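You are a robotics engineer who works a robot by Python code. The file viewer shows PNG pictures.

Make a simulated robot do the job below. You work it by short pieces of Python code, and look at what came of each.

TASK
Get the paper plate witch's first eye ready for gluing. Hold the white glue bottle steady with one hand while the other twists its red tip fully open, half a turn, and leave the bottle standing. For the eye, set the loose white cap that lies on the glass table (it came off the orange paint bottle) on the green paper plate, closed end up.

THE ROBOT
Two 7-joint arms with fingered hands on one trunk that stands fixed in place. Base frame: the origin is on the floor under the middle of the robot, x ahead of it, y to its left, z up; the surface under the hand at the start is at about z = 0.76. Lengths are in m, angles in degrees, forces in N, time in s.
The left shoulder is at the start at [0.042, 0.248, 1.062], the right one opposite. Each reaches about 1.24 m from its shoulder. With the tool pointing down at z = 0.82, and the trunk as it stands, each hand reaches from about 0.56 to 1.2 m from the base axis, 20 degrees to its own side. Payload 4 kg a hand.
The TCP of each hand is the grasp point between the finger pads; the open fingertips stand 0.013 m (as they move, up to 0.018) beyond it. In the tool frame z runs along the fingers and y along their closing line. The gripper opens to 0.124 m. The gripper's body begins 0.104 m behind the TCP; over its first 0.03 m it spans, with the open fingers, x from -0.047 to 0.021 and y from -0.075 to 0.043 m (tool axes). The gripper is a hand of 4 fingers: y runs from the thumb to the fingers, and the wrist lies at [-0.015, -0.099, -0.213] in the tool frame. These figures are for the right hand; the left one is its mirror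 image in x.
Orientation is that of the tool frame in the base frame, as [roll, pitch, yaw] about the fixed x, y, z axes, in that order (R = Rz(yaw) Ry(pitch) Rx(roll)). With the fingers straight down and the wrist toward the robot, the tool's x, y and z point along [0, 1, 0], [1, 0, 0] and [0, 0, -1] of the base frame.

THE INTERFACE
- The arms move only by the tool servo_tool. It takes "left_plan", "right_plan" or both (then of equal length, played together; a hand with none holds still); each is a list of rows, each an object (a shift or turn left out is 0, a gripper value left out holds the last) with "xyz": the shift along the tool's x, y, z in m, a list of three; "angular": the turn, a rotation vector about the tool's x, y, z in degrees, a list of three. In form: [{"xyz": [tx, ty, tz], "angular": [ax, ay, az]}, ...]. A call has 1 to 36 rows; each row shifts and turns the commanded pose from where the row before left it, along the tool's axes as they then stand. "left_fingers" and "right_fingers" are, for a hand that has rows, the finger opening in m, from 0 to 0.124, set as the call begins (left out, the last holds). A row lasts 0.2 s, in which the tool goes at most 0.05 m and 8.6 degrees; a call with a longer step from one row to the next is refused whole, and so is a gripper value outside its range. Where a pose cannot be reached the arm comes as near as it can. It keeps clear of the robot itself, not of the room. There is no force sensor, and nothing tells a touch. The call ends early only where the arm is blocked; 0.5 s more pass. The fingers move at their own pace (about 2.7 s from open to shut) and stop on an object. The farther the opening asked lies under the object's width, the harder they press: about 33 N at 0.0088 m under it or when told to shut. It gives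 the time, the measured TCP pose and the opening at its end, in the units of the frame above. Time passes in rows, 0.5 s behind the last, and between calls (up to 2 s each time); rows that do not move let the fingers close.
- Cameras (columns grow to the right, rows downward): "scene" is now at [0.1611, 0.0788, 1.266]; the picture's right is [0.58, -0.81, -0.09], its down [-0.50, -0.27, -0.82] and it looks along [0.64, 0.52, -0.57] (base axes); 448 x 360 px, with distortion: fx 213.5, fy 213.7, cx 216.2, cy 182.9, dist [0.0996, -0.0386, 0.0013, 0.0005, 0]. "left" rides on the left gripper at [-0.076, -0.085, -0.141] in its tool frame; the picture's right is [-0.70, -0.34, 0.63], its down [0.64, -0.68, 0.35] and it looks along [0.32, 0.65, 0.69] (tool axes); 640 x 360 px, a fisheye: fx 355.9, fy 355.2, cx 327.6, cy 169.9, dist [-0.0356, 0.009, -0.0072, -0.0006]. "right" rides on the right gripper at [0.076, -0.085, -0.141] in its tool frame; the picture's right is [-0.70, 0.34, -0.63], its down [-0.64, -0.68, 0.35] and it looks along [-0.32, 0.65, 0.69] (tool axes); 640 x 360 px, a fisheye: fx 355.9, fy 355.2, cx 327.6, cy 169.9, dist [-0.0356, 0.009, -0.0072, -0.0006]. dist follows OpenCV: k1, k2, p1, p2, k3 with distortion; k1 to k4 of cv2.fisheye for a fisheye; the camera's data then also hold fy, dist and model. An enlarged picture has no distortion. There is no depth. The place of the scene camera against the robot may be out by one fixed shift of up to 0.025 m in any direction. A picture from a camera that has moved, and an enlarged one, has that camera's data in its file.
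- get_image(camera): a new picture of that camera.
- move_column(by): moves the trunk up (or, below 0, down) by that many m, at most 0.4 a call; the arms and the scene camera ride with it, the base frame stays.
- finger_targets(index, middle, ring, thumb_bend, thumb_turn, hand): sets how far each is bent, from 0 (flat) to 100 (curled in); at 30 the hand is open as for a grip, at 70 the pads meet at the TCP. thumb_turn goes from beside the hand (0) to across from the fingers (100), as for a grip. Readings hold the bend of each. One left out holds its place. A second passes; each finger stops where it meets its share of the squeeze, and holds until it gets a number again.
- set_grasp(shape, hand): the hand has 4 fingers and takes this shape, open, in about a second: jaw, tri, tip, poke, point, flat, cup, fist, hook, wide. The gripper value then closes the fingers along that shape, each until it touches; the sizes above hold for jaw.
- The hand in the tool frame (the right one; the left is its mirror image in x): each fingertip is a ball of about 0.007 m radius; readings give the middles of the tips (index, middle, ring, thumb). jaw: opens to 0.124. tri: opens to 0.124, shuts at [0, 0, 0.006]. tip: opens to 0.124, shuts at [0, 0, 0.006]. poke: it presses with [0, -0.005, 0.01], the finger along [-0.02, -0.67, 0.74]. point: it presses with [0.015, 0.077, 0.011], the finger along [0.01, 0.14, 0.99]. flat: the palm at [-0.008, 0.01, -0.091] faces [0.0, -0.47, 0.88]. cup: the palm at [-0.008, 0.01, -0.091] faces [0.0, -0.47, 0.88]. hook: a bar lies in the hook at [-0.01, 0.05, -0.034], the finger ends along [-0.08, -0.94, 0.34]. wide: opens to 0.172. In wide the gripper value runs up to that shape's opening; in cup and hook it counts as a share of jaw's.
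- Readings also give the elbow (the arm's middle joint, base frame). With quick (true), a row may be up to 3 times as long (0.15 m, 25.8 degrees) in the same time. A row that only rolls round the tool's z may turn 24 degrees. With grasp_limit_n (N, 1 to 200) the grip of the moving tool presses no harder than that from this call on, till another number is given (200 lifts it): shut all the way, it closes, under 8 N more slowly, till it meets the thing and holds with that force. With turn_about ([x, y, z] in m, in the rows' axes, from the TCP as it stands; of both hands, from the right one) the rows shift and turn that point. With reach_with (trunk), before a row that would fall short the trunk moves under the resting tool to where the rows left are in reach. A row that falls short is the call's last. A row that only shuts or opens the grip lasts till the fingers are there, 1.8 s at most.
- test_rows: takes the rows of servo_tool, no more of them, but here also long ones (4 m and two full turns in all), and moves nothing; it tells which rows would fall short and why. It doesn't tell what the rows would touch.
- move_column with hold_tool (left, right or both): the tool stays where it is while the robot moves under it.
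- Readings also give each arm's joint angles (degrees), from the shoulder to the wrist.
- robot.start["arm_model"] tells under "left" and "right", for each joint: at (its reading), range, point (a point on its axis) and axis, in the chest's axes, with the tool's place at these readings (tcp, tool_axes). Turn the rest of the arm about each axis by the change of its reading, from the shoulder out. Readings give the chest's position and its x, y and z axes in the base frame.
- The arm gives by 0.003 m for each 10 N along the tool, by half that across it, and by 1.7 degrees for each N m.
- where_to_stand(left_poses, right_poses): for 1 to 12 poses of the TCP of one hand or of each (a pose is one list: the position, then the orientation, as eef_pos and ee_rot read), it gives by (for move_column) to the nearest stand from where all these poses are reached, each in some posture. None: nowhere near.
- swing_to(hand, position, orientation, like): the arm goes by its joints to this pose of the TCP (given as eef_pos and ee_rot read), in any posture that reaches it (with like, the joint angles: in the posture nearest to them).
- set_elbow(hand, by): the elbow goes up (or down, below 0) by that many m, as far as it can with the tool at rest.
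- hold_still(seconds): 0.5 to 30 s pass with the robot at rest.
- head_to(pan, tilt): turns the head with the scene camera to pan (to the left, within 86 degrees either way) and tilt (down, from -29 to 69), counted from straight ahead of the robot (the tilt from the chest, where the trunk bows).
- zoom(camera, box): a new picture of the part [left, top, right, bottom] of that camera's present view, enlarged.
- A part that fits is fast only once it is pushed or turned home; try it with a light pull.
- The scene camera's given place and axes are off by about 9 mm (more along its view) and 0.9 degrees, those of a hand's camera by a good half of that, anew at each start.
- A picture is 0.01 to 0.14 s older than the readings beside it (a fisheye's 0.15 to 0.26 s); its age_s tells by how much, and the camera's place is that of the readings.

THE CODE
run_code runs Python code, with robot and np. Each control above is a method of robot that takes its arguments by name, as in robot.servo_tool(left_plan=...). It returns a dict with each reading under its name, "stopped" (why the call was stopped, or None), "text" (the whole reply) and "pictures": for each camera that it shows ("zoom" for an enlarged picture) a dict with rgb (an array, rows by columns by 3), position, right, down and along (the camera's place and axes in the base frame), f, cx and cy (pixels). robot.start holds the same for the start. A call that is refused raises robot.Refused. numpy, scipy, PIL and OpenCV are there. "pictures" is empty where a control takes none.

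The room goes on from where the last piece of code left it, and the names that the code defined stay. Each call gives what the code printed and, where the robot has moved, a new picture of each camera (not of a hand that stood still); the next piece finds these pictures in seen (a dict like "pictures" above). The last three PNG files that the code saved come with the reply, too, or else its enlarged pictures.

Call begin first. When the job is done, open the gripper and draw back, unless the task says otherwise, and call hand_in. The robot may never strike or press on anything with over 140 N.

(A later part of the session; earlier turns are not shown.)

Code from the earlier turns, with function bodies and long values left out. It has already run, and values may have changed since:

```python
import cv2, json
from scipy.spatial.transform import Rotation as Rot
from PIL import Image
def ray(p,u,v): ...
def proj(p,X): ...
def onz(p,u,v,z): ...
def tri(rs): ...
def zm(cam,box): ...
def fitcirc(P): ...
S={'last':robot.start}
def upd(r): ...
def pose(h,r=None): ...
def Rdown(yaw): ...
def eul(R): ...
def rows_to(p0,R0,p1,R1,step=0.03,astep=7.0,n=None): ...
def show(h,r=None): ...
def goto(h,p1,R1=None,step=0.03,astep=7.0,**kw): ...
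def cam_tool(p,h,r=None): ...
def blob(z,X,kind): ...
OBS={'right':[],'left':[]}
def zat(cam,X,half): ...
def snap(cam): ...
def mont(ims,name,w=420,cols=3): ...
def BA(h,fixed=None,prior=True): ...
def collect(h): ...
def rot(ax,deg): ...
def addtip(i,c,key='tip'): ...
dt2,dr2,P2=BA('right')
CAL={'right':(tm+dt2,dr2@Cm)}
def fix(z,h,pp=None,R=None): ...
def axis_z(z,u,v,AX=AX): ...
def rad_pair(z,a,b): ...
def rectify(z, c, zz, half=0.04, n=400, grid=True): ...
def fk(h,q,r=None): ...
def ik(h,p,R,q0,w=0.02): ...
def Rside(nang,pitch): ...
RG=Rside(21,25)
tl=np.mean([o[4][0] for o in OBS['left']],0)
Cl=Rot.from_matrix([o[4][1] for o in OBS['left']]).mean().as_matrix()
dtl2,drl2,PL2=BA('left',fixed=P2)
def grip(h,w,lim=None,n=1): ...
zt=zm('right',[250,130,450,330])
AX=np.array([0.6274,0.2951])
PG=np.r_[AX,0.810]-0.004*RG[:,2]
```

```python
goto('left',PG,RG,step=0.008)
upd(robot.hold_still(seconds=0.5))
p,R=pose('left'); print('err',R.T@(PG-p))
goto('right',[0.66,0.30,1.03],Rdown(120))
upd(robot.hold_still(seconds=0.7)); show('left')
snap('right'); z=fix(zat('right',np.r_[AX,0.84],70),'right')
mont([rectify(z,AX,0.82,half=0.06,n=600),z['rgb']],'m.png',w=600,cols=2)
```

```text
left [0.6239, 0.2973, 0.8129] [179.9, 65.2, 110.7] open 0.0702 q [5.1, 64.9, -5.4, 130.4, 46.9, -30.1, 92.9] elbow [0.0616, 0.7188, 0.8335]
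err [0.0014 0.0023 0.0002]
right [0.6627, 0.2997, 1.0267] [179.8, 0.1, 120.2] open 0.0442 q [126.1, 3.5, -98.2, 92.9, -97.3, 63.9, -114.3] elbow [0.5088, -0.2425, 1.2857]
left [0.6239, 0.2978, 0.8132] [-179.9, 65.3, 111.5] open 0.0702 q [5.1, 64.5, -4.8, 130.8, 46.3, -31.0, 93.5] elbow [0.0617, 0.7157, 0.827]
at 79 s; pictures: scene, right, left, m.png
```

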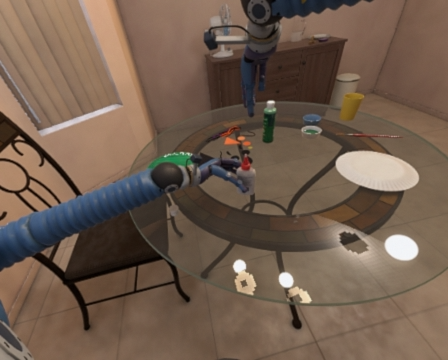

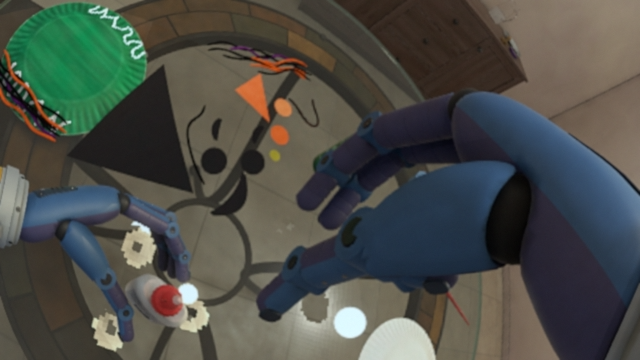

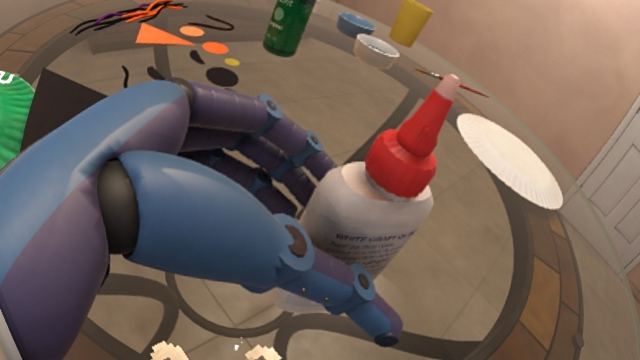

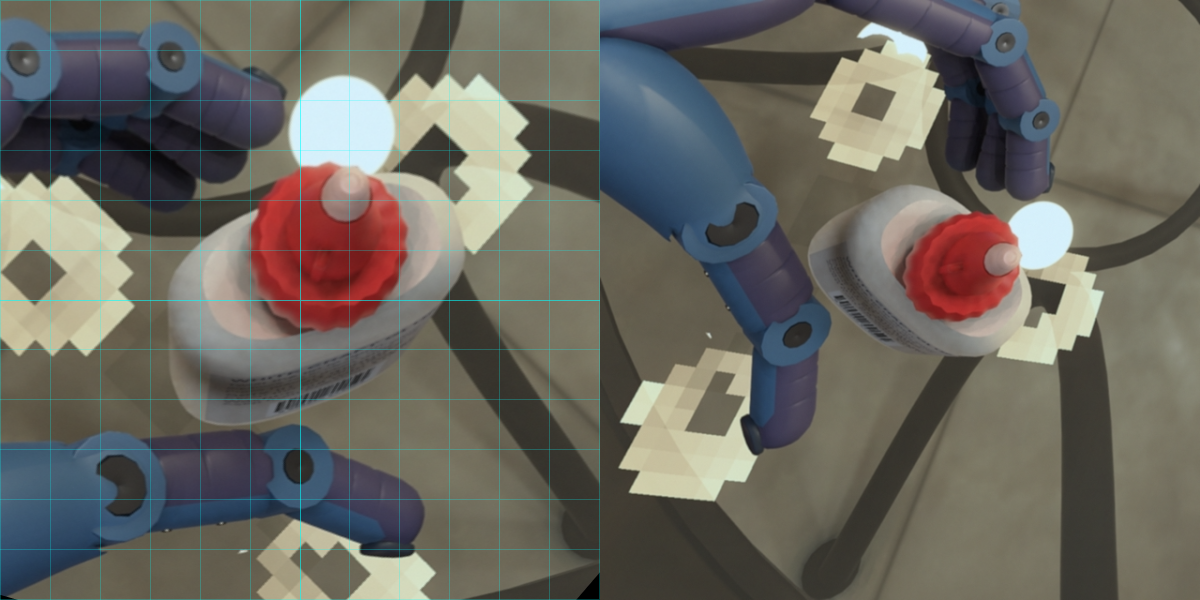

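```python
def settle(h,p1,R1,it=2,tol=0.0007):
    for i in range(it):
        upd(robot.hold_still(seconds=0.5))
        p,R=pose(h); e=np.array(p1)-p; a=np.degrees(Rot.from_matrix(R.T@R1).as_rotvec())
        if np.linalg.norm(e)<tol and np.linalg.norm(a)<0.4: break
        upd(robot.servo_tool(**{h+'_plan':rows_to(p,R,p1,R1,n=2)}))
    upd(robot.hold_still(seconds=0.5)); p,R=pose(h); print(h,'err base',np.array(p1)-p,'ang',np.degrees(Rot.from_matrix(R.T@R1).as_rotvec()))
settle('left',PG,RG)
grip('left',0.052,lim=7,n=3)
def topview(zz=0.815,half=0.06):
    snap('right'); z=fix(zat('right',np.r_[AX,0.84],70),'right'); return rectify(z,AX,zz,half=half,n=600),z
a,z=topview()
mont([a,z['rgb']],'m.png',w=600,cols=2)
```

```text
left err base [-0.0023  0.0017 -0.0004] ang [ 0.0373  0.1006 -0.1684]
left open 0.0502 bend [53.0, 53.0, 53.0, 55.0, 100.0] tips [[-0.0085, 0.0322, 0.0054], [0.0093, 0.0327, 0.0051], [0.0249, 0.0331, 0.0005], [0.0001, -0.032, 0.0074]]
at 84 s; pictures: scene, left, m.png
```

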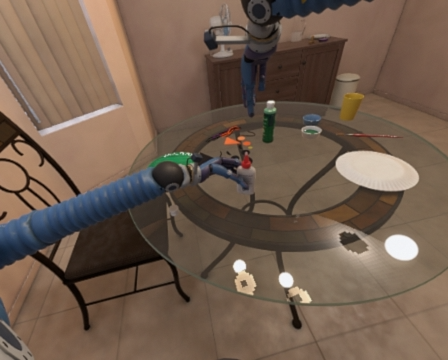

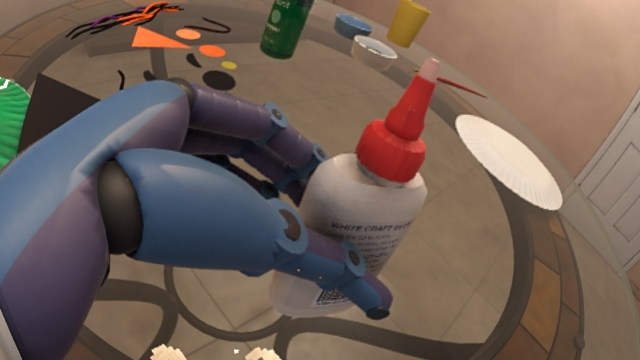

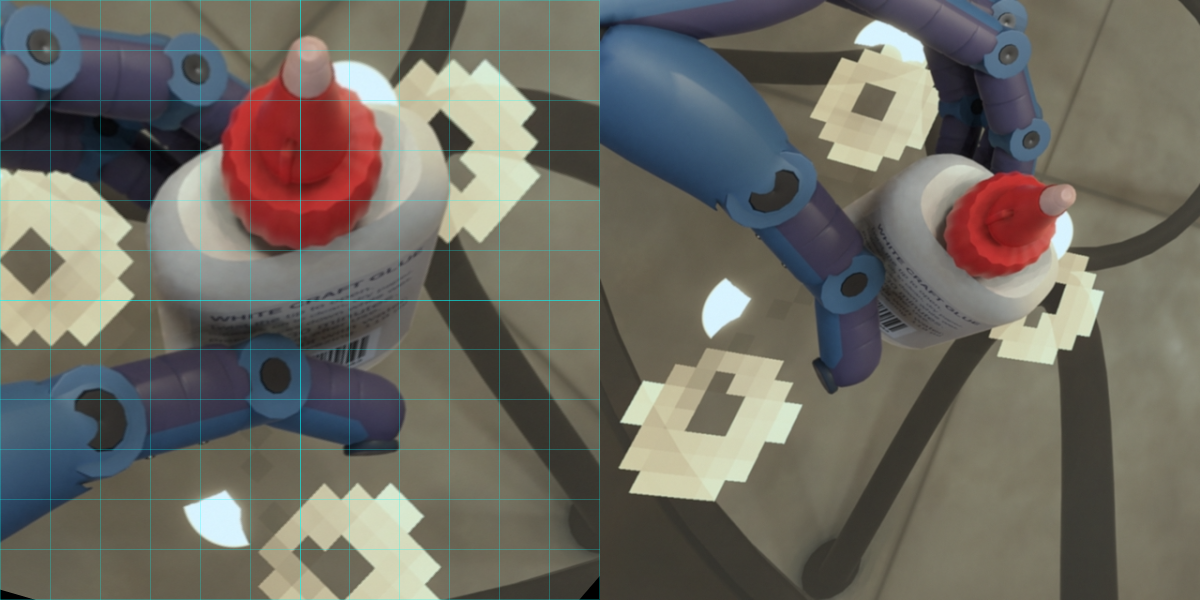

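```python
show('left')
snap('left'); zl=fix(zm('left',[340,40,480,200]),'left')
zr=fix(zat('right',np.r_[AX+[0.015,0.003],0.875],45),'right')
zs=zm('scene',[215,145,275,205])
mont([zl['rgb'],zr['rgb']],'m.png',w=640,cols=2)
Image.fromarray(zs['rgb']).save('s.png')
```

```text
left [0.6284, 0.2969, 0.8121] [179.6, 65.1, 110.6] open 0.0502 q [6.1, 64.9, -5.7, 130.2, 47.1, -30.3, 92.6] elbow [0.0666, 0.717, 0.83]
at 84 s; pictures: m.png, s.png
```

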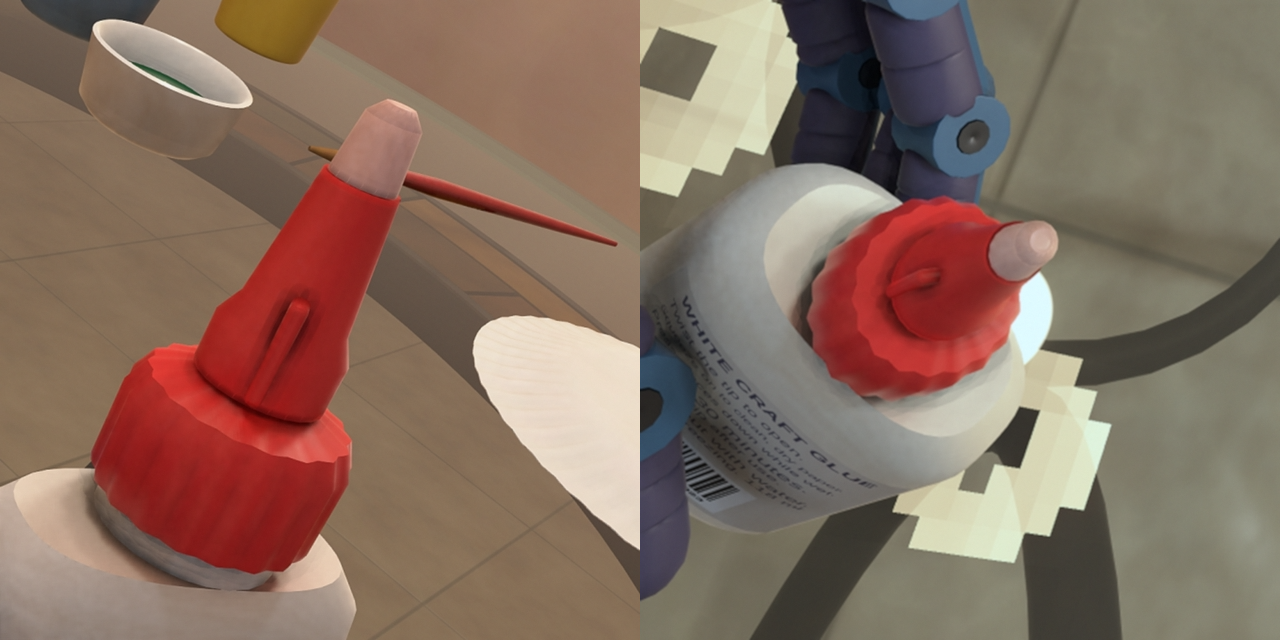

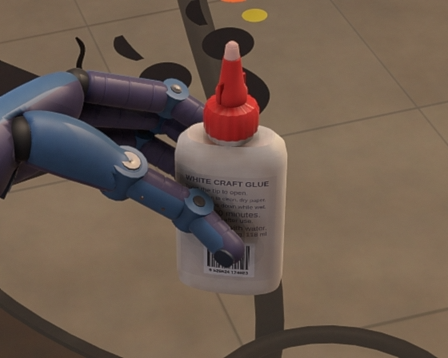

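```python
t1,e1=tri([ray(zl,397,106),ray(zr,403,240)]); print('tip',t1,e1,'shift',t1-np.r_[AX,0.9055])
t2,e2=tri([ray(zl,298,304),ray(zr,290,274)]); print('rib',t2,e2,'shift',t2-[0.6211,0.2972,0.8859])
print(S['last']['left_fingertips'],S['last']['left_bend'])
```

```text
tip [0.6465 0.2986 0.904 ] [np.float64(0.0013756165902416725), np.float64(0.0013756165902416501)] shift [ 0.0191  0.0035 -0.0015]
rib [0.6376 0.3006 0.8846] [np.float64(0.0012810032586029608), np.float64(0.0012810032586029107)] shift [ 0.0165  0.0034 -0.0013]
[[-0.0085, 0.0322, 0.0054], [0.0093, 0.0327, 0.0051], [0.0249, 0.0331, 0.0005], [0.0001, -0.032, 0.0074]] [53.0, 53.0, 53.0, 55.0, 100.0]
at 84 s; pictures: none, as the robot has not moved
```

```python
gl=fix(S['img']['left'],'left'); p,R=pose('left')
for nm,a,b in (('thumb IP',(355,258),(253,283)),('thumb MCP',(291,225),(187,190)),('index DIP',(318,156),(431,140))):
    X,e=tri([ray(gl,*a),ray(z,b[0]*640/600,b[1]*640/600)]); print(nm,X,'tool',R.T@(X-p),np.round(e,4))
upd(robot.servo_tool(left_plan=[{'xyz':[0,-0.0008,0]}]*13))
upd(robot.hold_still(seconds=1.0)); show('left')
def tipviews():
    snap('left'); snap('right')
    return fix(zat('left',np.r_[AX,0.882],70),'left'),fix(zat('right',np.r_[AX,0.875],45),'right')
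zl,zr=tipviews(); a,z=topview()
mont([zl['rgb'],zr['rgb'],a],'m.png',w=640,cols=3)
print(proj(zl,np.r_[AX,0.9055]),proj(zr,np.r_[AX,0.9055]))
```

```text
thumb IP [0.6096 0.3004 0.8281] tool [-0.0103 -0.0162 -0.0159] [0.0009 0.0009]
thumb MCP [0.6017 0.3322 0.8462] tool [-0.013  -0.0122 -0.0529] [0.0005 0.0005]
index DIP [0.6694 0.3165 0.8286] tool [-0.0133  0.0453 -0.0102] [0.0006 0.0006]
left [0.6179, 0.2951, 0.8135] [179.6, 65.1, 110.6] open 0.0501 q [4.2, 64.7, -4.2, 131.5, 46.3, -30.7, 93.3] elbow [0.0624, 0.7154, 0.8281]
[[449.8349  50.187 ]] [[372.8904 275.8013]]
at 87 s; pictures: scene, left, m.png
```

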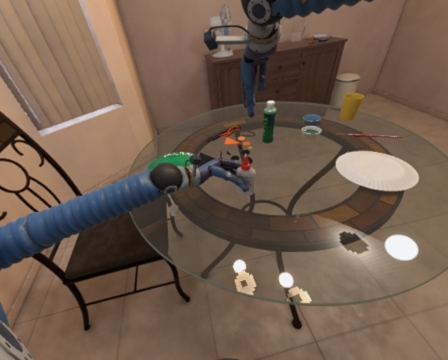

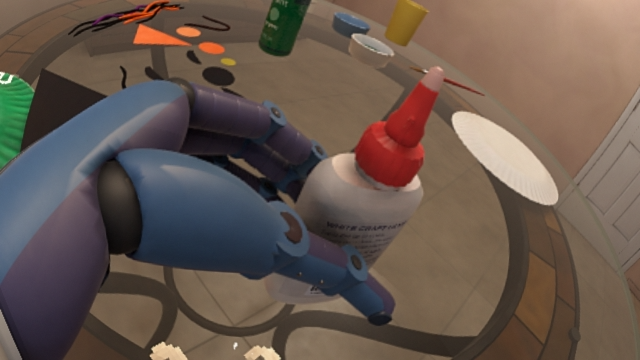

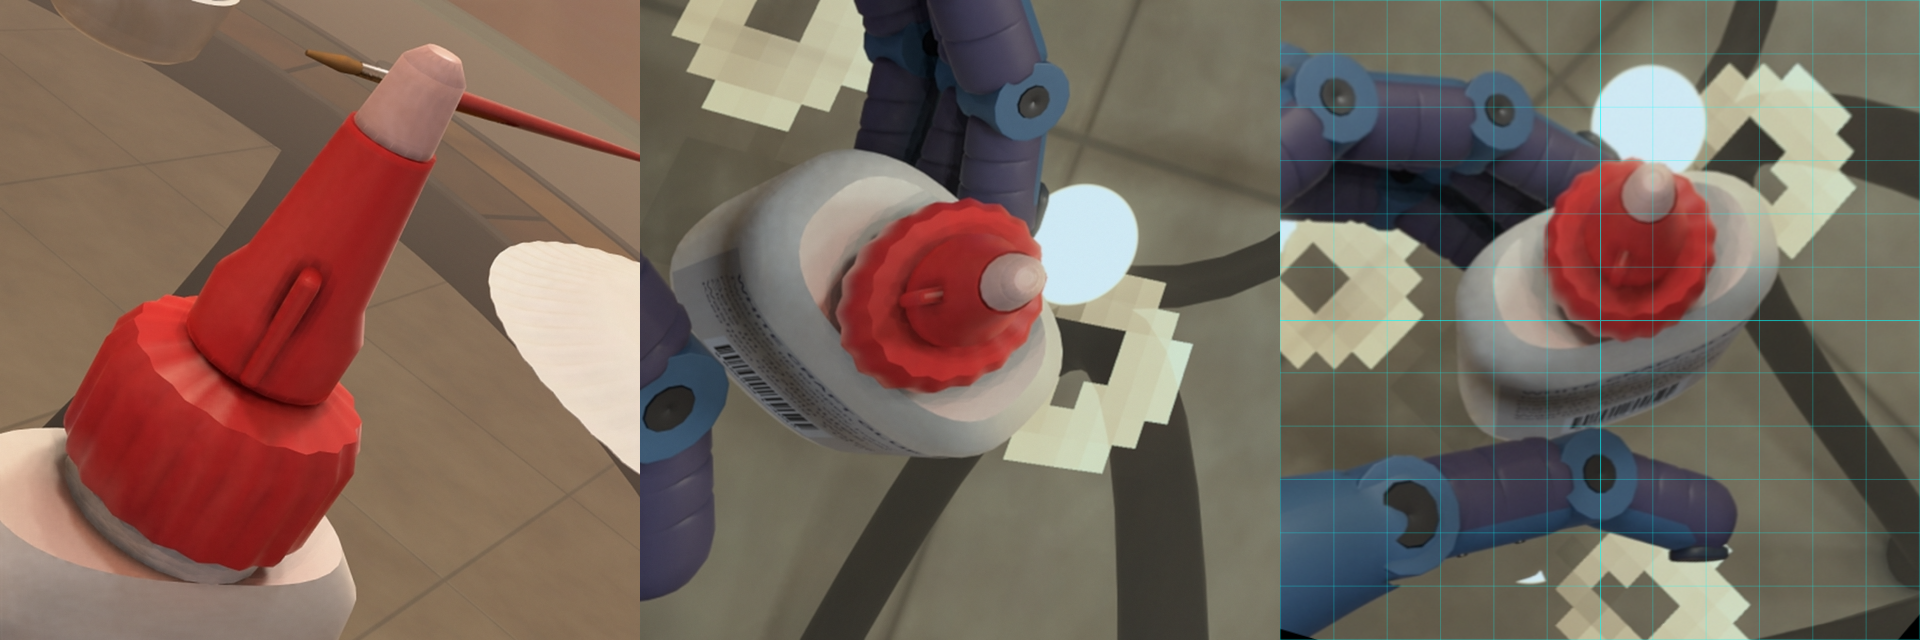

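```python
def toolray(z,h,u,v):
    z=z['pictures']['zoom'] if 'pictures' in z else z
    return ray(fix(z,h,np.zeros(3),np.eye(3)),u,v)
def onx(z,h,u,v,x):
    o,d=toolray(z,h,u,v); return o+d*(x-o[0])/d[0]
print('right w=.012 IP',onx(zt,'right',181,315,0.009),'MCP',onx(zt,'right',337,247,0.012),'tip',onx(zt,'right',112,440,0.0))
print('index DIP',onx(zt,'right',203,157,0.0145),'PIP',onx(zt,'right',326,33,0.015),'tip',onx(zt,'right',150,282,0.0085))
g=S['img']['left']; print('left w=.05 IP',onx(g,'left',357,263,-0.0103), S['last']['left_fingertips'])
K=np.array([-0.002,-0.015,-0.016]);M=np.array([0,0.028,0.005])
def Rhold(nang,pitch):
    u2=(M-K)/np.linalg.norm(M-K); u1=np.array([1.,0,0]); u1-=u1@u2*u2; u1/=np.linalg.norm(u1); U=np.stack([u1,u2,np.cross(u1,u2)],1)
    return Rside(nang,pitch)@U.T
RH=Rhold(21,33); CH=(K+M)/2; PH=np.r_[AX,0.812]-RH@CH
nv=np.array([np.cos(np.radians(21)),np.sin(np.radians(21)),0]); av=np.array([nv[1],-nv[0],0])
print(PH,eul(RH),'wrist',PH+RH@[0.015,-0.099,-0.213],'cam',PH+RH@CAL['left'][0])
print('tip in left cam',proj(fix(g,'left',PH,RH),[np.r_[AX,0.9055],np.r_[AX,0.875]]))
p0,R0=pose('left')
way=[(p0-0.08*av+[0,0,0.03],R0),(PH-0.07*av+[0,0,0.03],RH),(PH,RH)]
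q=np.array(S['last']['left_joint angles']);rows=[];pa,Ra=p0,R0
for p,R in way:
    q,e=ik('left',p,R,q); a=fk('left',q);print(np.round(q),round(e,2),'elbow',a[2][3],'wrist',a[2][5])
    rows+=rows_to(pa,Ra,p,R,n=1);pa,Ra=p,R
print(robot.test_rows(left_plan=rows)['text'])
```

```text
right w=.012 IP [ 0.009  -0.0024 -0.0128] MCP [ 0.012  -0.0037 -0.0512] tip [ 0.     -0.0159  0.0086]
index DIP [ 0.0145  0.0319 -0.0038] PIP [ 0.015   0.0519 -0.0285] tip [0.0085 0.0099 0.0052]
left w=.05 IP [-0.0103 -0.0193 -0.0152] [[-0.0085, 0.0322, 0.0054], [0.0093, 0.0327, 0.0051], [0.0244, 0.0336, -0.0002], [0.0001, -0.032, 0.0074]]
[0.6264 0.2884 0.8068] [150.29131209579623, 56.92312537395846, 106.61190685674963] wrist [0.4079 0.3506 0.8684] cam [0.4903 0.2728 0.9076]
tip in left cam [[381.8469  29.5102]
 [364.9934 103.3571]]
[-15.  66.  18. 130.  67. -28.  76.] 0.01 elbow [-0.0044  0.7303  0.861 ] wrist [0.425  0.5207 0.9194]
[ -2.  39.  12. 140.  19. -51.  85.] 0.01 elbow [0.0012 0.5786 0.654 ] wrist [0.3826 0.416  0.8985]
[  4.  31.   1. 139.  10. -54.  84.] 0.0 elbow [0.0383 0.5173 0.6088] wrist [0.4077 0.3507 0.8685]
every row is in reach
left fingertips at the last pose, as now bent (base frame): [[0.655, 0.303, 0.819], [0.652, 0.312, 0.805], [0.647, 0.323, 0.794], [0.608, 0.264, 0.794]]
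at 87 s; pictures: scene
```

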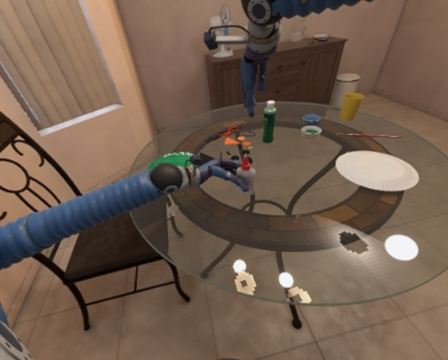

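```python
gl0=fix(robot.start['pictures']['left'],'left',*pose('left',robot.start))
E=[onz(gl0,u,v,0.76) for u,v in [(272,80),(285,185),(330,238),(400,273),(480,287),(560,283),(630,265)]]
TC,TR,_=fitcirc(E); print('table',TC,TR,_)
def armclear(h):
    r=S['last']; a=fk(h,r[h+'_joint angles'])[2]; el=np.array(r[h+'_elbow']); p,R=pose(h)
    w=p+R@np.array([0.015 if h=='left' else -0.015,-0.099,-0.213]); d=[]
    for t in np.linspace(0,1,30):
        X=el+(w-el)*t; dr_=max(0,np.linalg.norm(X[:2]-TC)-TR); d.append(np.hypot(dr_,X[2]-0.76))
    print(h,'forearm axis to table',round(min(d),3),'wrist',w,'elbow',el)
armclear('left')
goto('left',pose('left')[0]+0.003*nv)
grip('left',0.072,n=2)
p0,R0=pose('left')
goto('left',p0-0.075*av+[0,0,0.02],R0,step=0.01)
goto('left',p0-0.085*av+[0,0,0.09],R0,step=0.02)
upd(robot.set_grasp(shape='tri',hand='left')); grip('left',0.072,n=2)
goto('left',PH-0.075*av+[0,0,0.09],RH,step=0.02,astep=4); armclear('left')
```

```text
table [0.8926 0.2354] 0.6247219901065505 0.004484268884563901
left forearm axis to table 0.111 wrist [0.4539 0.4459 0.8893] elbow [0.0624 0.7154 0.8281]
left [0.62, 0.2964, 0.8134] [179.6, 65.1, 110.6] open 0.0501 q [4.7, 64.8, -4.6, 131.1, 46.6, -30.5, 93.1] elbow [0.0603, 0.7133, 0.8312]
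left open 0.0736 bend [47.0, 47.0, 47.0, 46.0, 99.0] tips [[-0.0084, 0.0428, 0.0052], [0.0083, 0.043, 0.0047], [0.0248, 0.0449, -0.0005], [-0.0002, -0.0448, 0.0051]]
left [0.5941, 0.3666, 0.8325] [179.5, 65.2, 110.5] open 0.0736 q [-21.7, 74.8, 19.3, 130.3, 58.4, -19.2, 88.4] elbow [0.0085, 0.7578, 0.93]
left [0.5877, 0.3745, 0.9025] [179.5, 65.0, 110.5] open 0.0736 q [-26.4, 75.1, 32.8, 132.5, 69.0, -25.3, 84.0] elbow [0.0006, 0.7562, 0.9452]
left open 0.0718 bend [47.0, 47.0, 95.0, 47.0, 100.0] tips [[-0.009, 0.0429, 0.0049], [0.0079, 0.0436, 0.0051], [0.0238, -0.0106, -0.0668], [0.0005, -0.0435, 0.0049]]
left [0.6005, 0.3602, 0.8986] [150.3, 57.1, 106.8] open 0.0719 q [-3.7, 62.5, 10.7, 143.3, 14.7, -51.3, 112.0] elbow [0.026, 0.7121, 0.8212]
left forearm axis to table 0.166 wrist [0.3818 0.4219 0.9599] elbow [0.026  0.7121 0.8212]
at 97 s; pictures: scene, left
```

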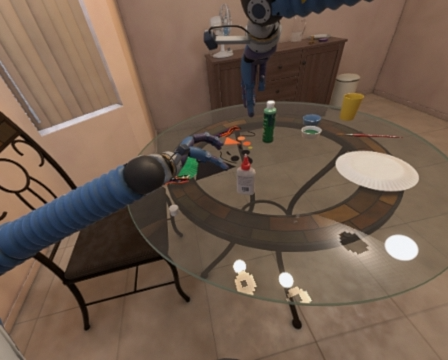

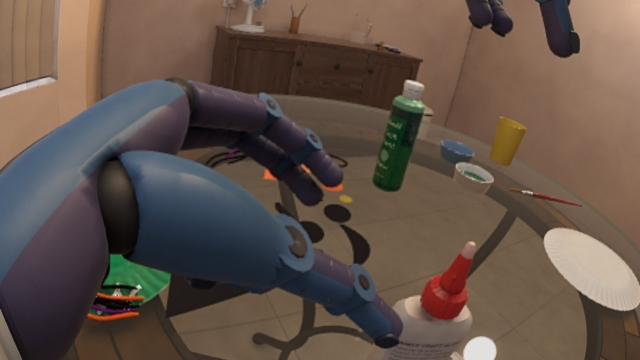

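```python
goto('left',PH-0.06*av+[0,0,0.05],RH,step=0.012); armclear('left')
goto('left',PH-0.05*av+[0,0,0.025],RH,step=0.01); armclear('left')
zs=zm('scene',[110,130,290,270])
```

```text
left [0.6047, 0.3437, 0.8559] [149.9, 57.1, 106.4] open 0.0719 q [-2.7, 58.1, 4.3, 141.9, 8.3, -49.9, 111.3] elbow [0.0257, 0.6881, 0.7838]
left forearm axis to table 0.124 wrist [0.3858 0.4056 0.9164] elbow [0.0257 0.6881 0.7838]
left [0.6091, 0.3337, 0.8314] [150.5, 56.6, 106.4] open 0.0719 q [-1.9, 55.9, 1.2, 140.8, 5.9, -49.1, 110.0] elbow [0.0248, 0.6815, 0.7651]
left forearm axis to table 0.101 wrist [0.3913 0.3971 0.8941] elbow [0.0248 0.6815 0.7651]
at 100 s; pictures: scene, left, 228_zoom.png
```

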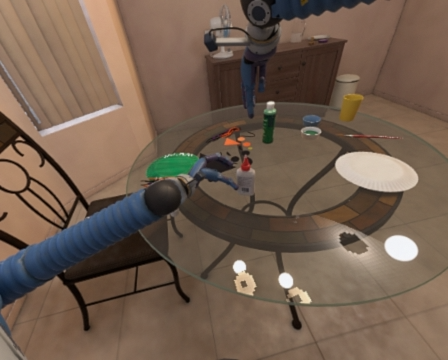

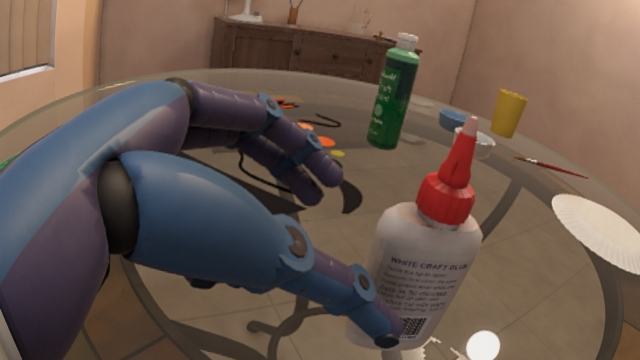

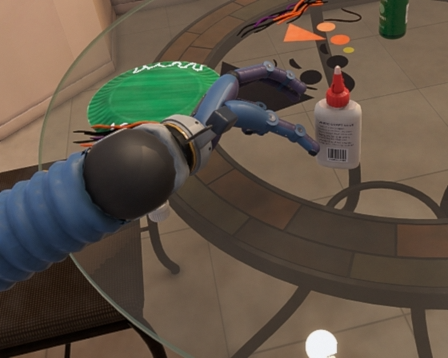

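```python
r=upd(robot.set_elbow(hand='left',by=0.09)); show('left'); armclear('left')
goto('left',PH-0.025*av+[0,0,0.012],RH,step=0.007); armclear('left')
upd(robot.hold_still(seconds=0.5)); show('left')
a,z=topview(); mont([a,z['rgb']],'m.png',w=600,cols=2)
```

```text
left [0.6089, 0.3338, 0.8315] [150.5, 56.6, 106.4] open 0.0719 q [-1.2, 66.8, -4.4, 140.9, -1.2, -48.6, 125.5] elbow [0.0426, 0.7244, 0.8466]
left forearm axis to table 0.123 wrist [0.3911 0.3972 0.8942] elbow [0.0426 0.7244 0.8466]
left [0.6156, 0.3129, 0.8205] [151.0, 56.6, 107.4] open 0.0719 q [4.6, 62.8, -10.7, 140.5, -2.7, -51.6, 122.9] elbow [0.0587, 0.7119, 0.8113]
left forearm axis to table 0.104 wrist [0.3974 0.3742 0.8841] elbow [0.0587 0.7119 0.8113]
left [0.6154, 0.313, 0.8204] [150.9, 56.7, 107.1] open 0.0719 q [4.6, 62.9, -10.6, 140.5, -2.7, -51.6, 122.9] elbow [0.0587, 0.7119, 0.8113]
at 103 s; pictures: scene, left, m.png
```

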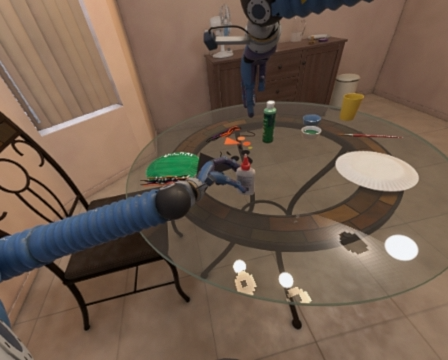

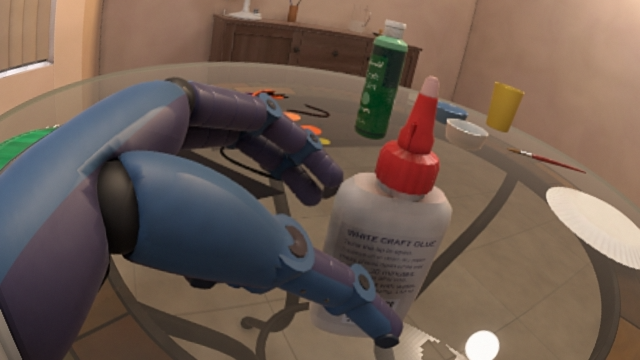

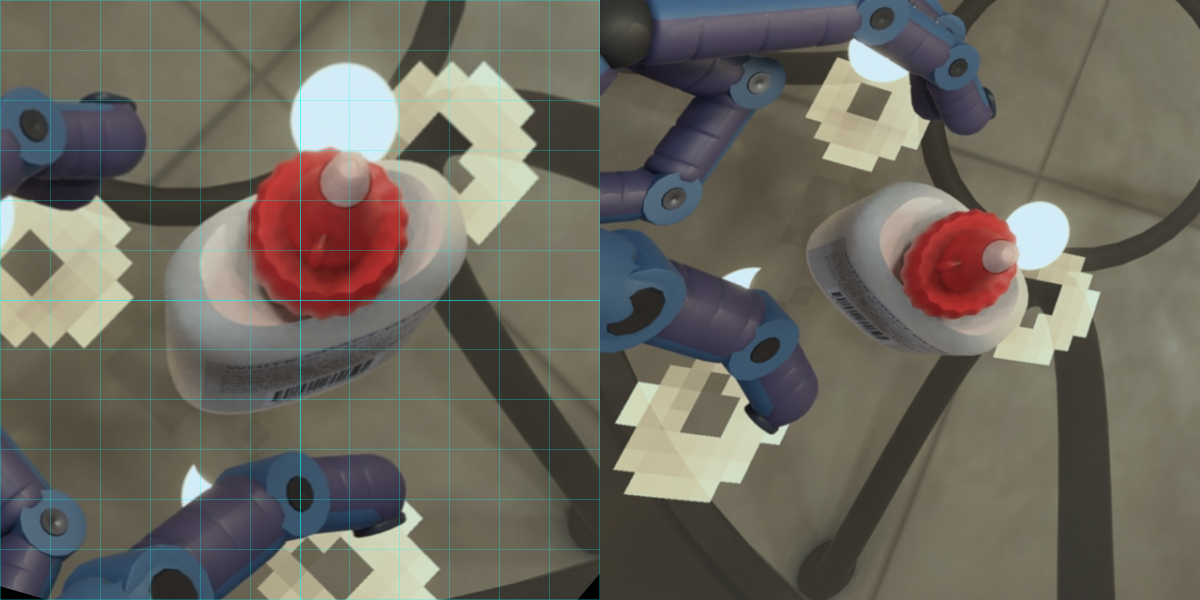

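```python
goto('left',PH,RH,step=0.006); armclear('left')
upd(robot.hold_still(seconds=0.7)); p,R=pose('left'); print('err n,a,z',(PH-p)@nv,(PH-p)@av,(PH-p)[2])
a0,z=topview()
grip('left',0.058,lim=6,n=3)
upd(robot.hold_still(seconds=0.7)); p,R=pose('left'); print('err n,a,z',(PH-p)@nv,(PH-p)@av,(PH-p)[2])
def lefttips():
    p,R=pose('left'); r=S['last']
    for nm,t in zip('imrt',r['left_fingertips']):
        X=p+R@t; print(nm,'n %.4f a %.4f z %.4f'%((X-np.r_[AX,0])@nv,(X-np.r_[AX,0])@av,X[2]))
    print('bend',r['left_bend'],'open',r['left_opening'])
lefttips()
a,z=topview(); mont([a0,a],'m.png',w=600,cols=2)
```

```text
left [0.6293, 0.2887, 0.8055] [149.9, 57.1, 106.4] open 0.0719 q [8.8, 58.2, -15.8, 139.1, -5.4, -52.8, 120.6] elbow [0.0768, 0.6857, 0.7721]
left forearm axis to table 0.075 wrist [0.4104 0.3506 0.866 ] elbow [0.0768 0.6857 0.7721]
err n,a,z -0.0029267375598072847 -1.5678999647298622e-05 0.0007968251035840312
left open 0.0567 bend [51.0, 51.0, 95.0, 52.0, 100.0] tips [[-0.0089, 0.0358, 0.0049], [0.0085, 0.036, 0.0048], [0.0238, -0.0106, -0.0668], [-0.0004, -0.0359, 0.0058]]
err n,a,z -0.0029267375598072847 -1.5678999647298622e-05 0.0008968251035841313
i n 0.0334 a 0.0020 z 0.8208
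m n 0.0343 a -0.0076 z 0.8063
r n -0.0384 a -0.0543 z 0.8144
t n -0.0301 a 0.0232 z 0.7937
bend [51.0, 51.0, 95.0, 52.0, 100.0] open 0.0571
at 107 s; pictures: scene, left, m.png
```

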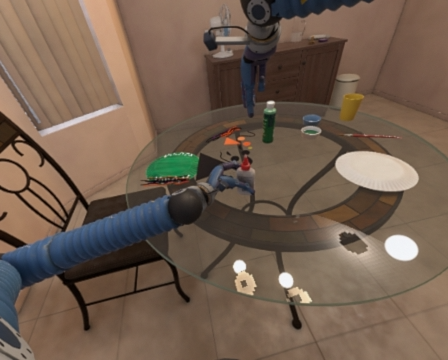

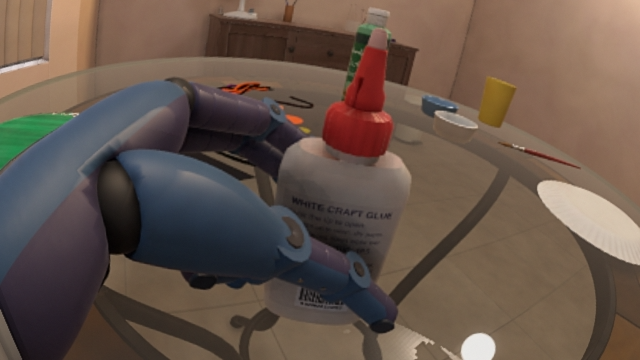

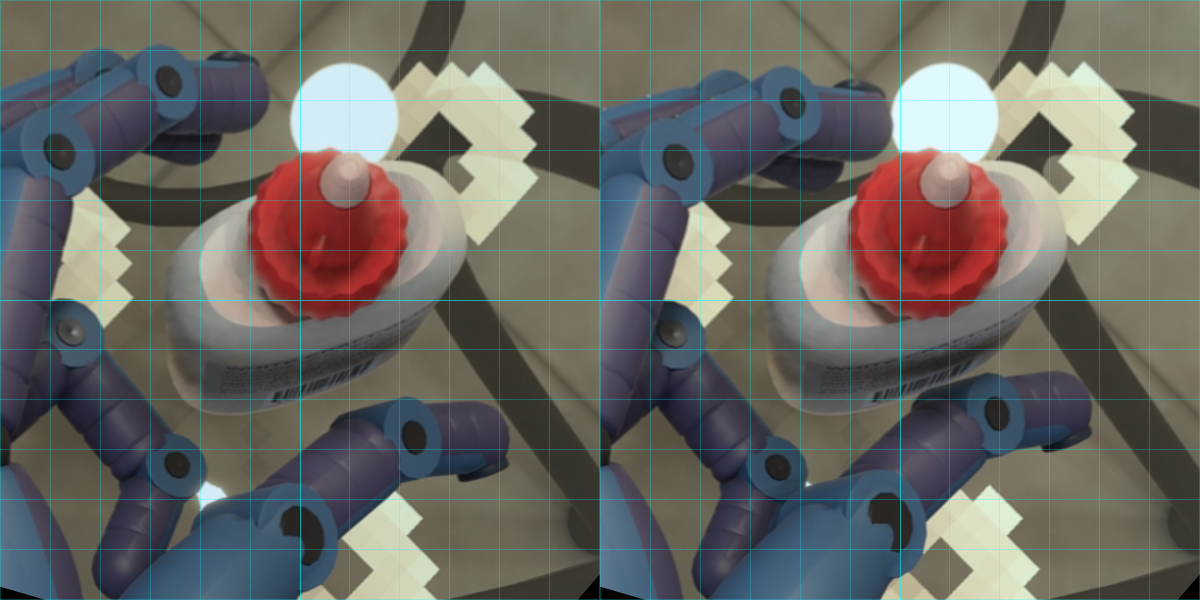

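```python
r=upd(robot.set_elbow(hand='left',by=0.07)); show('left'); armclear('left')
PH2=PH-0.003*av
p,R=pose('left'); upd(robot.servo_tool(left_plan=rows_to(p,R,PH2,R,n=5)))
upd(robot.hold_still(seconds=0.7)); p,R=pose('left'); print('err n,a,z',(PH2-p)@nv,(PH2-p)@av,(PH2-p)[2])
grip('left',0.049,lim=6,n=3); upd(robot.hold_still(seconds=0.7)); lefttips()
a,z=topview(); mont([a,z['rgb']],'m.png',w=600,cols=2)
```

```text
left [0.6291, 0.2897, 0.8056] [149.8, 57.1, 106.3] open 0.0571 q [16.1, 66.7, -26.8, 139.0, -10.1, -54.2, 132.7] elbow [0.1034, 0.7186, 0.8416]
left forearm axis to table 0.098 wrist [0.4102 0.3517 0.8659] elbow [0.1034 0.7186 0.8416]
err n,a,z 0.0019787816739862555 -0.00016859609834611608 0.0004968251035840643
left open 0.0482 bend [54.0, 54.0, 95.0, 55.0, 100.0] tips [[-0.0094, 0.032, 0.0054], [0.0078, 0.032, 0.0044], [0.0239, -0.0096, -0.0666], [0.0, -0.0322, 0.0066]]
i n 0.0243 a 0.0011 z 0.8200
m n 0.0249 a -0.0093 z 0.8054
r n -0.0422 a -0.0575 z 0.8150
t n -0.0313 a 0.0193 z 0.7944
bend [54.0, 54.0, 95.0, 55.0, 100.0] open 0.0479
at 112 s; pictures: scene, left, m.png
```

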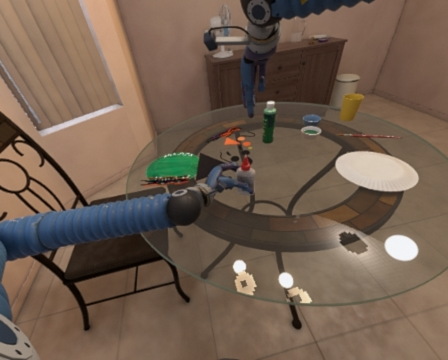

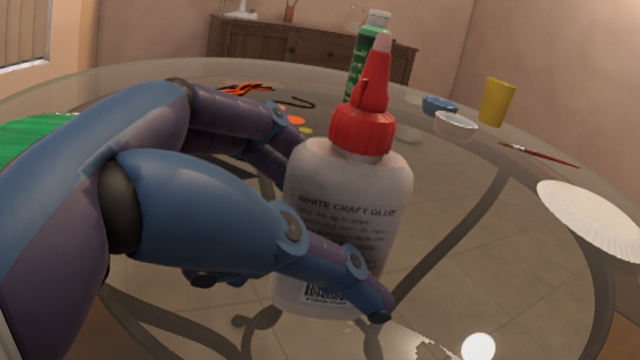

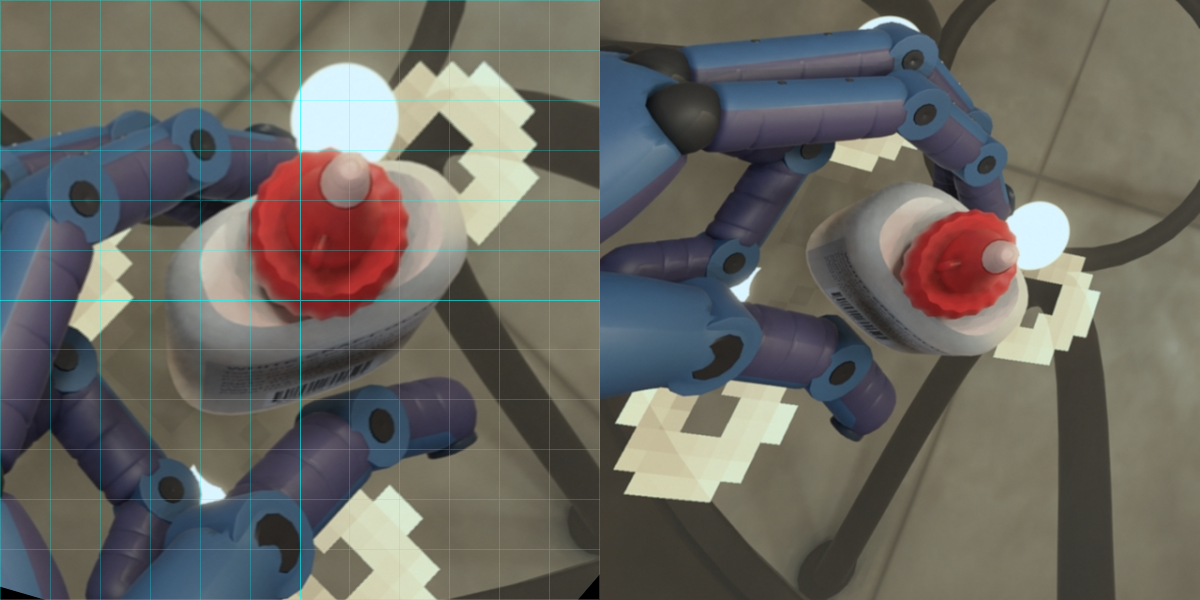

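```python
def nudge(h,d,n=2):
    p,R=pose(h); return upd(robot.servo_tool(**{h+'_plan':rows_to(p,R,p+np.array(d),R,n=n)}))
nudge('left',0.001*nv)
grip('left',0.025,lim=6,n=6); upd(robot.hold_still(seconds=1.0)); lefttips(); show('left')
zl,zr=tipviews(); a,z=topview()
def mark(z,X,col=(0,255,255)):
    im=z['rgb'].copy()
    for u,v in proj(z,X): cv2.drawMarker(im,(int(u),int(v)),col,cv2.MARKER_CROSS,14,1)
    return im
REF=[np.r_[AX,0.9055],[0.6211,0.2972,0.8859],[0.6344,0.2924,0.8866]]
mont([mark(zl,REF),mark(zr,REF),a],'m.png',w=640,cols=3)
```

```text
left open 0.0325 bend [59.0, 59.0, 100.0, 60.0, 100.0] tips [[-0.0091, 0.0243, 0.0046], [0.0077, 0.0241, 0.0052], [0.0244, -0.0078, -0.0793], [0.0002, -0.0215, 0.007]]
i n 0.0187 a 0.0036 z 0.8187
m n 0.0196 a -0.0050 z 0.8043
r n -0.0443 a -0.0687 z 0.8233
t n -0.0209 a 0.0163 z 0.7972
bend [59.0, 59.0, 100.0, 60.0, 100.0] open 0.0321
left [0.6243, 0.2901, 0.8066] [149.8, 57.0, 106.2] open 0.0321 q [15.2, 67.2, -26.1, 139.5, -10.2, -54.1, 133.2] elbow [0.0983, 0.7185, 0.8499]
at 116 s; pictures: scene, left, m.png
```

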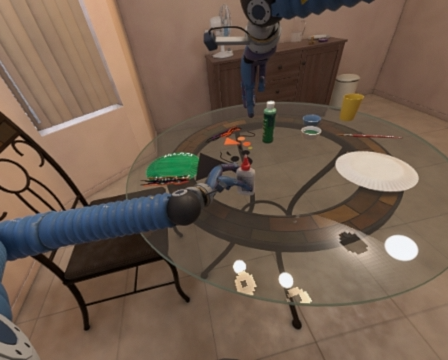

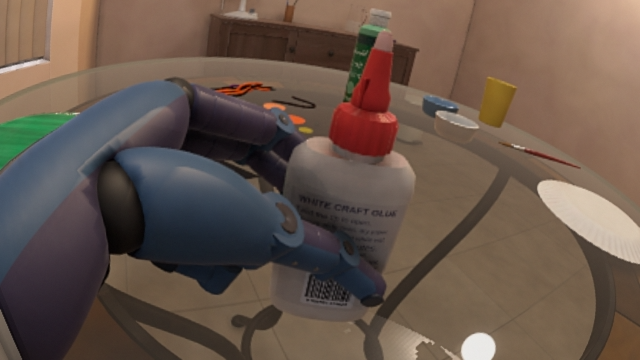

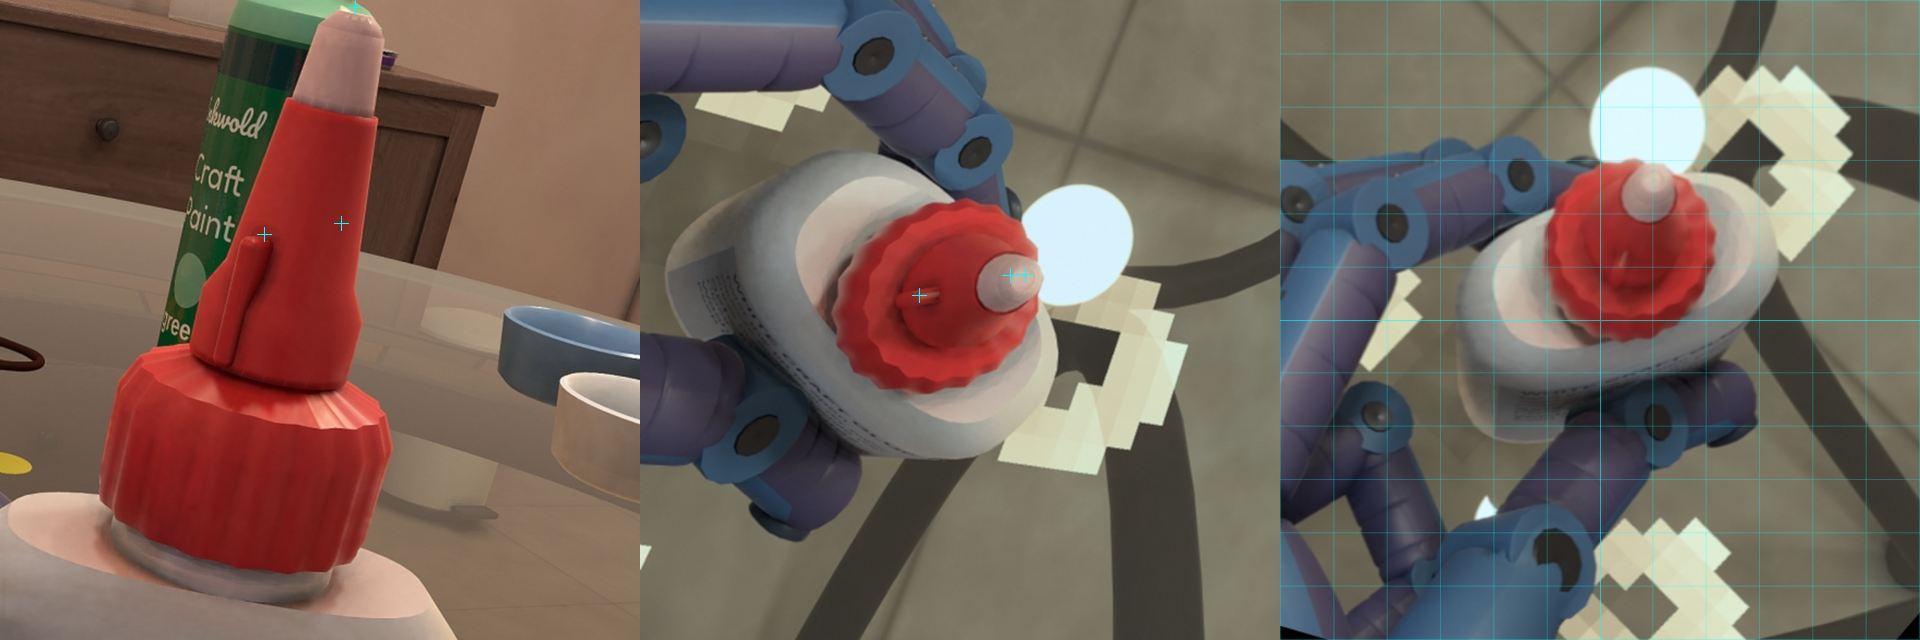

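```python
grip('left',0.0,lim=15,n=5); upd(robot.hold_still(seconds=0.7)); lefttips()
zl,zr=tipviews(); mont([mark(zl,REF),mark(zr,REF)],'m.png',w=640,cols=2)
TAU=18
def Rtw(g,tau=TAU):
    hv=np.array([np.cos(np.radians(g)),np.sin(np.radians(g)),0]); dn=np.array([0,0,-1.]); t=np.radians(tau)
    y=hv*np.cos(t)-dn*np.sin(t); z=hv*np.sin(t)+dn*np.cos(t)
    return np.stack([np.cross(y,z),y,z],1)
def Ptw(g,z=0.8927,off=0.004,ax=None):
    ax=AX if ax is None else ax
    return np.r_[ax-off*np.array([np.cos(np.radians(g)),np.sin(np.radians(g))]),z]
p0,R0=pose('right')
for sgn in (1,-1):
    way=[(Ptw(40,1.0),Rtw(40)),(Ptw(40),Rtw(40))]+[(Ptw(g),Rtw(g)) for g in 40+sgn*10*np.arange(1,15)]
    rows=[];pa,Ra=p0,R0
    for p,R in way: rows+=rows_to(pa,Ra,p,R,n=1);pa,Ra=p,R
    print(sgn,robot.test_rows(right_plan=rows)['text'])
```

```text
left open 0.0312 bend [59.0, 59.0, 100.0, 60.0, 100.0] tips [[-0.0081, 0.0243, 0.0048], [0.0083, 0.0236, 0.0053], [0.025, -0.0056, -0.0787], [0.0009, -0.0201, 0.0083]]
i n 0.0188 a 0.0032 z 0.8180
m n 0.0192 a -0.0051 z 0.8038
r n -0.0432 a -0.0682 z 0.8213
t n -0.0190 a 0.0164 z 0.7966
bend [59.0, 59.0, 100.0, 60.0, 100.0] open 0.0312
1 right hand would fall short: row 16 (row 16: the arm would meet the robot's body; short by 0.001 m and 10.0 degrees; another posture of the arm reaches the last pose; with reach_with the robot looks for a place from which the rows are in reach)
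right fingertips at the last pose, as now bent (base frame): [[0.6, 0.287, 0.898], [0.6, 0.305, 0.898], [0.66, 0.319, 0.954], [0.656, 0.295, 0.877]]
-1 right hand would fall short: row 13, 14, 15, 16 (row 13: the arm would meet the robot's body; short by 0.001 m and 10.0 degrees; no clear posture reaches the last pose from here; it does with the tool turned by [15.0, -3.0, 0.0] degrees about the base axes; with reach_with the robot looks for a place from which the rows are in reach)
right fingertips at the last pose, as now bent (base frame): [[0.631, 0.268, 0.898], [0.613, 0.271, 0.898], [0.609, 0.333, 0.954], [0.632, 0.325, 0.877]]
at 118 s; pictures: scene, m.png
```

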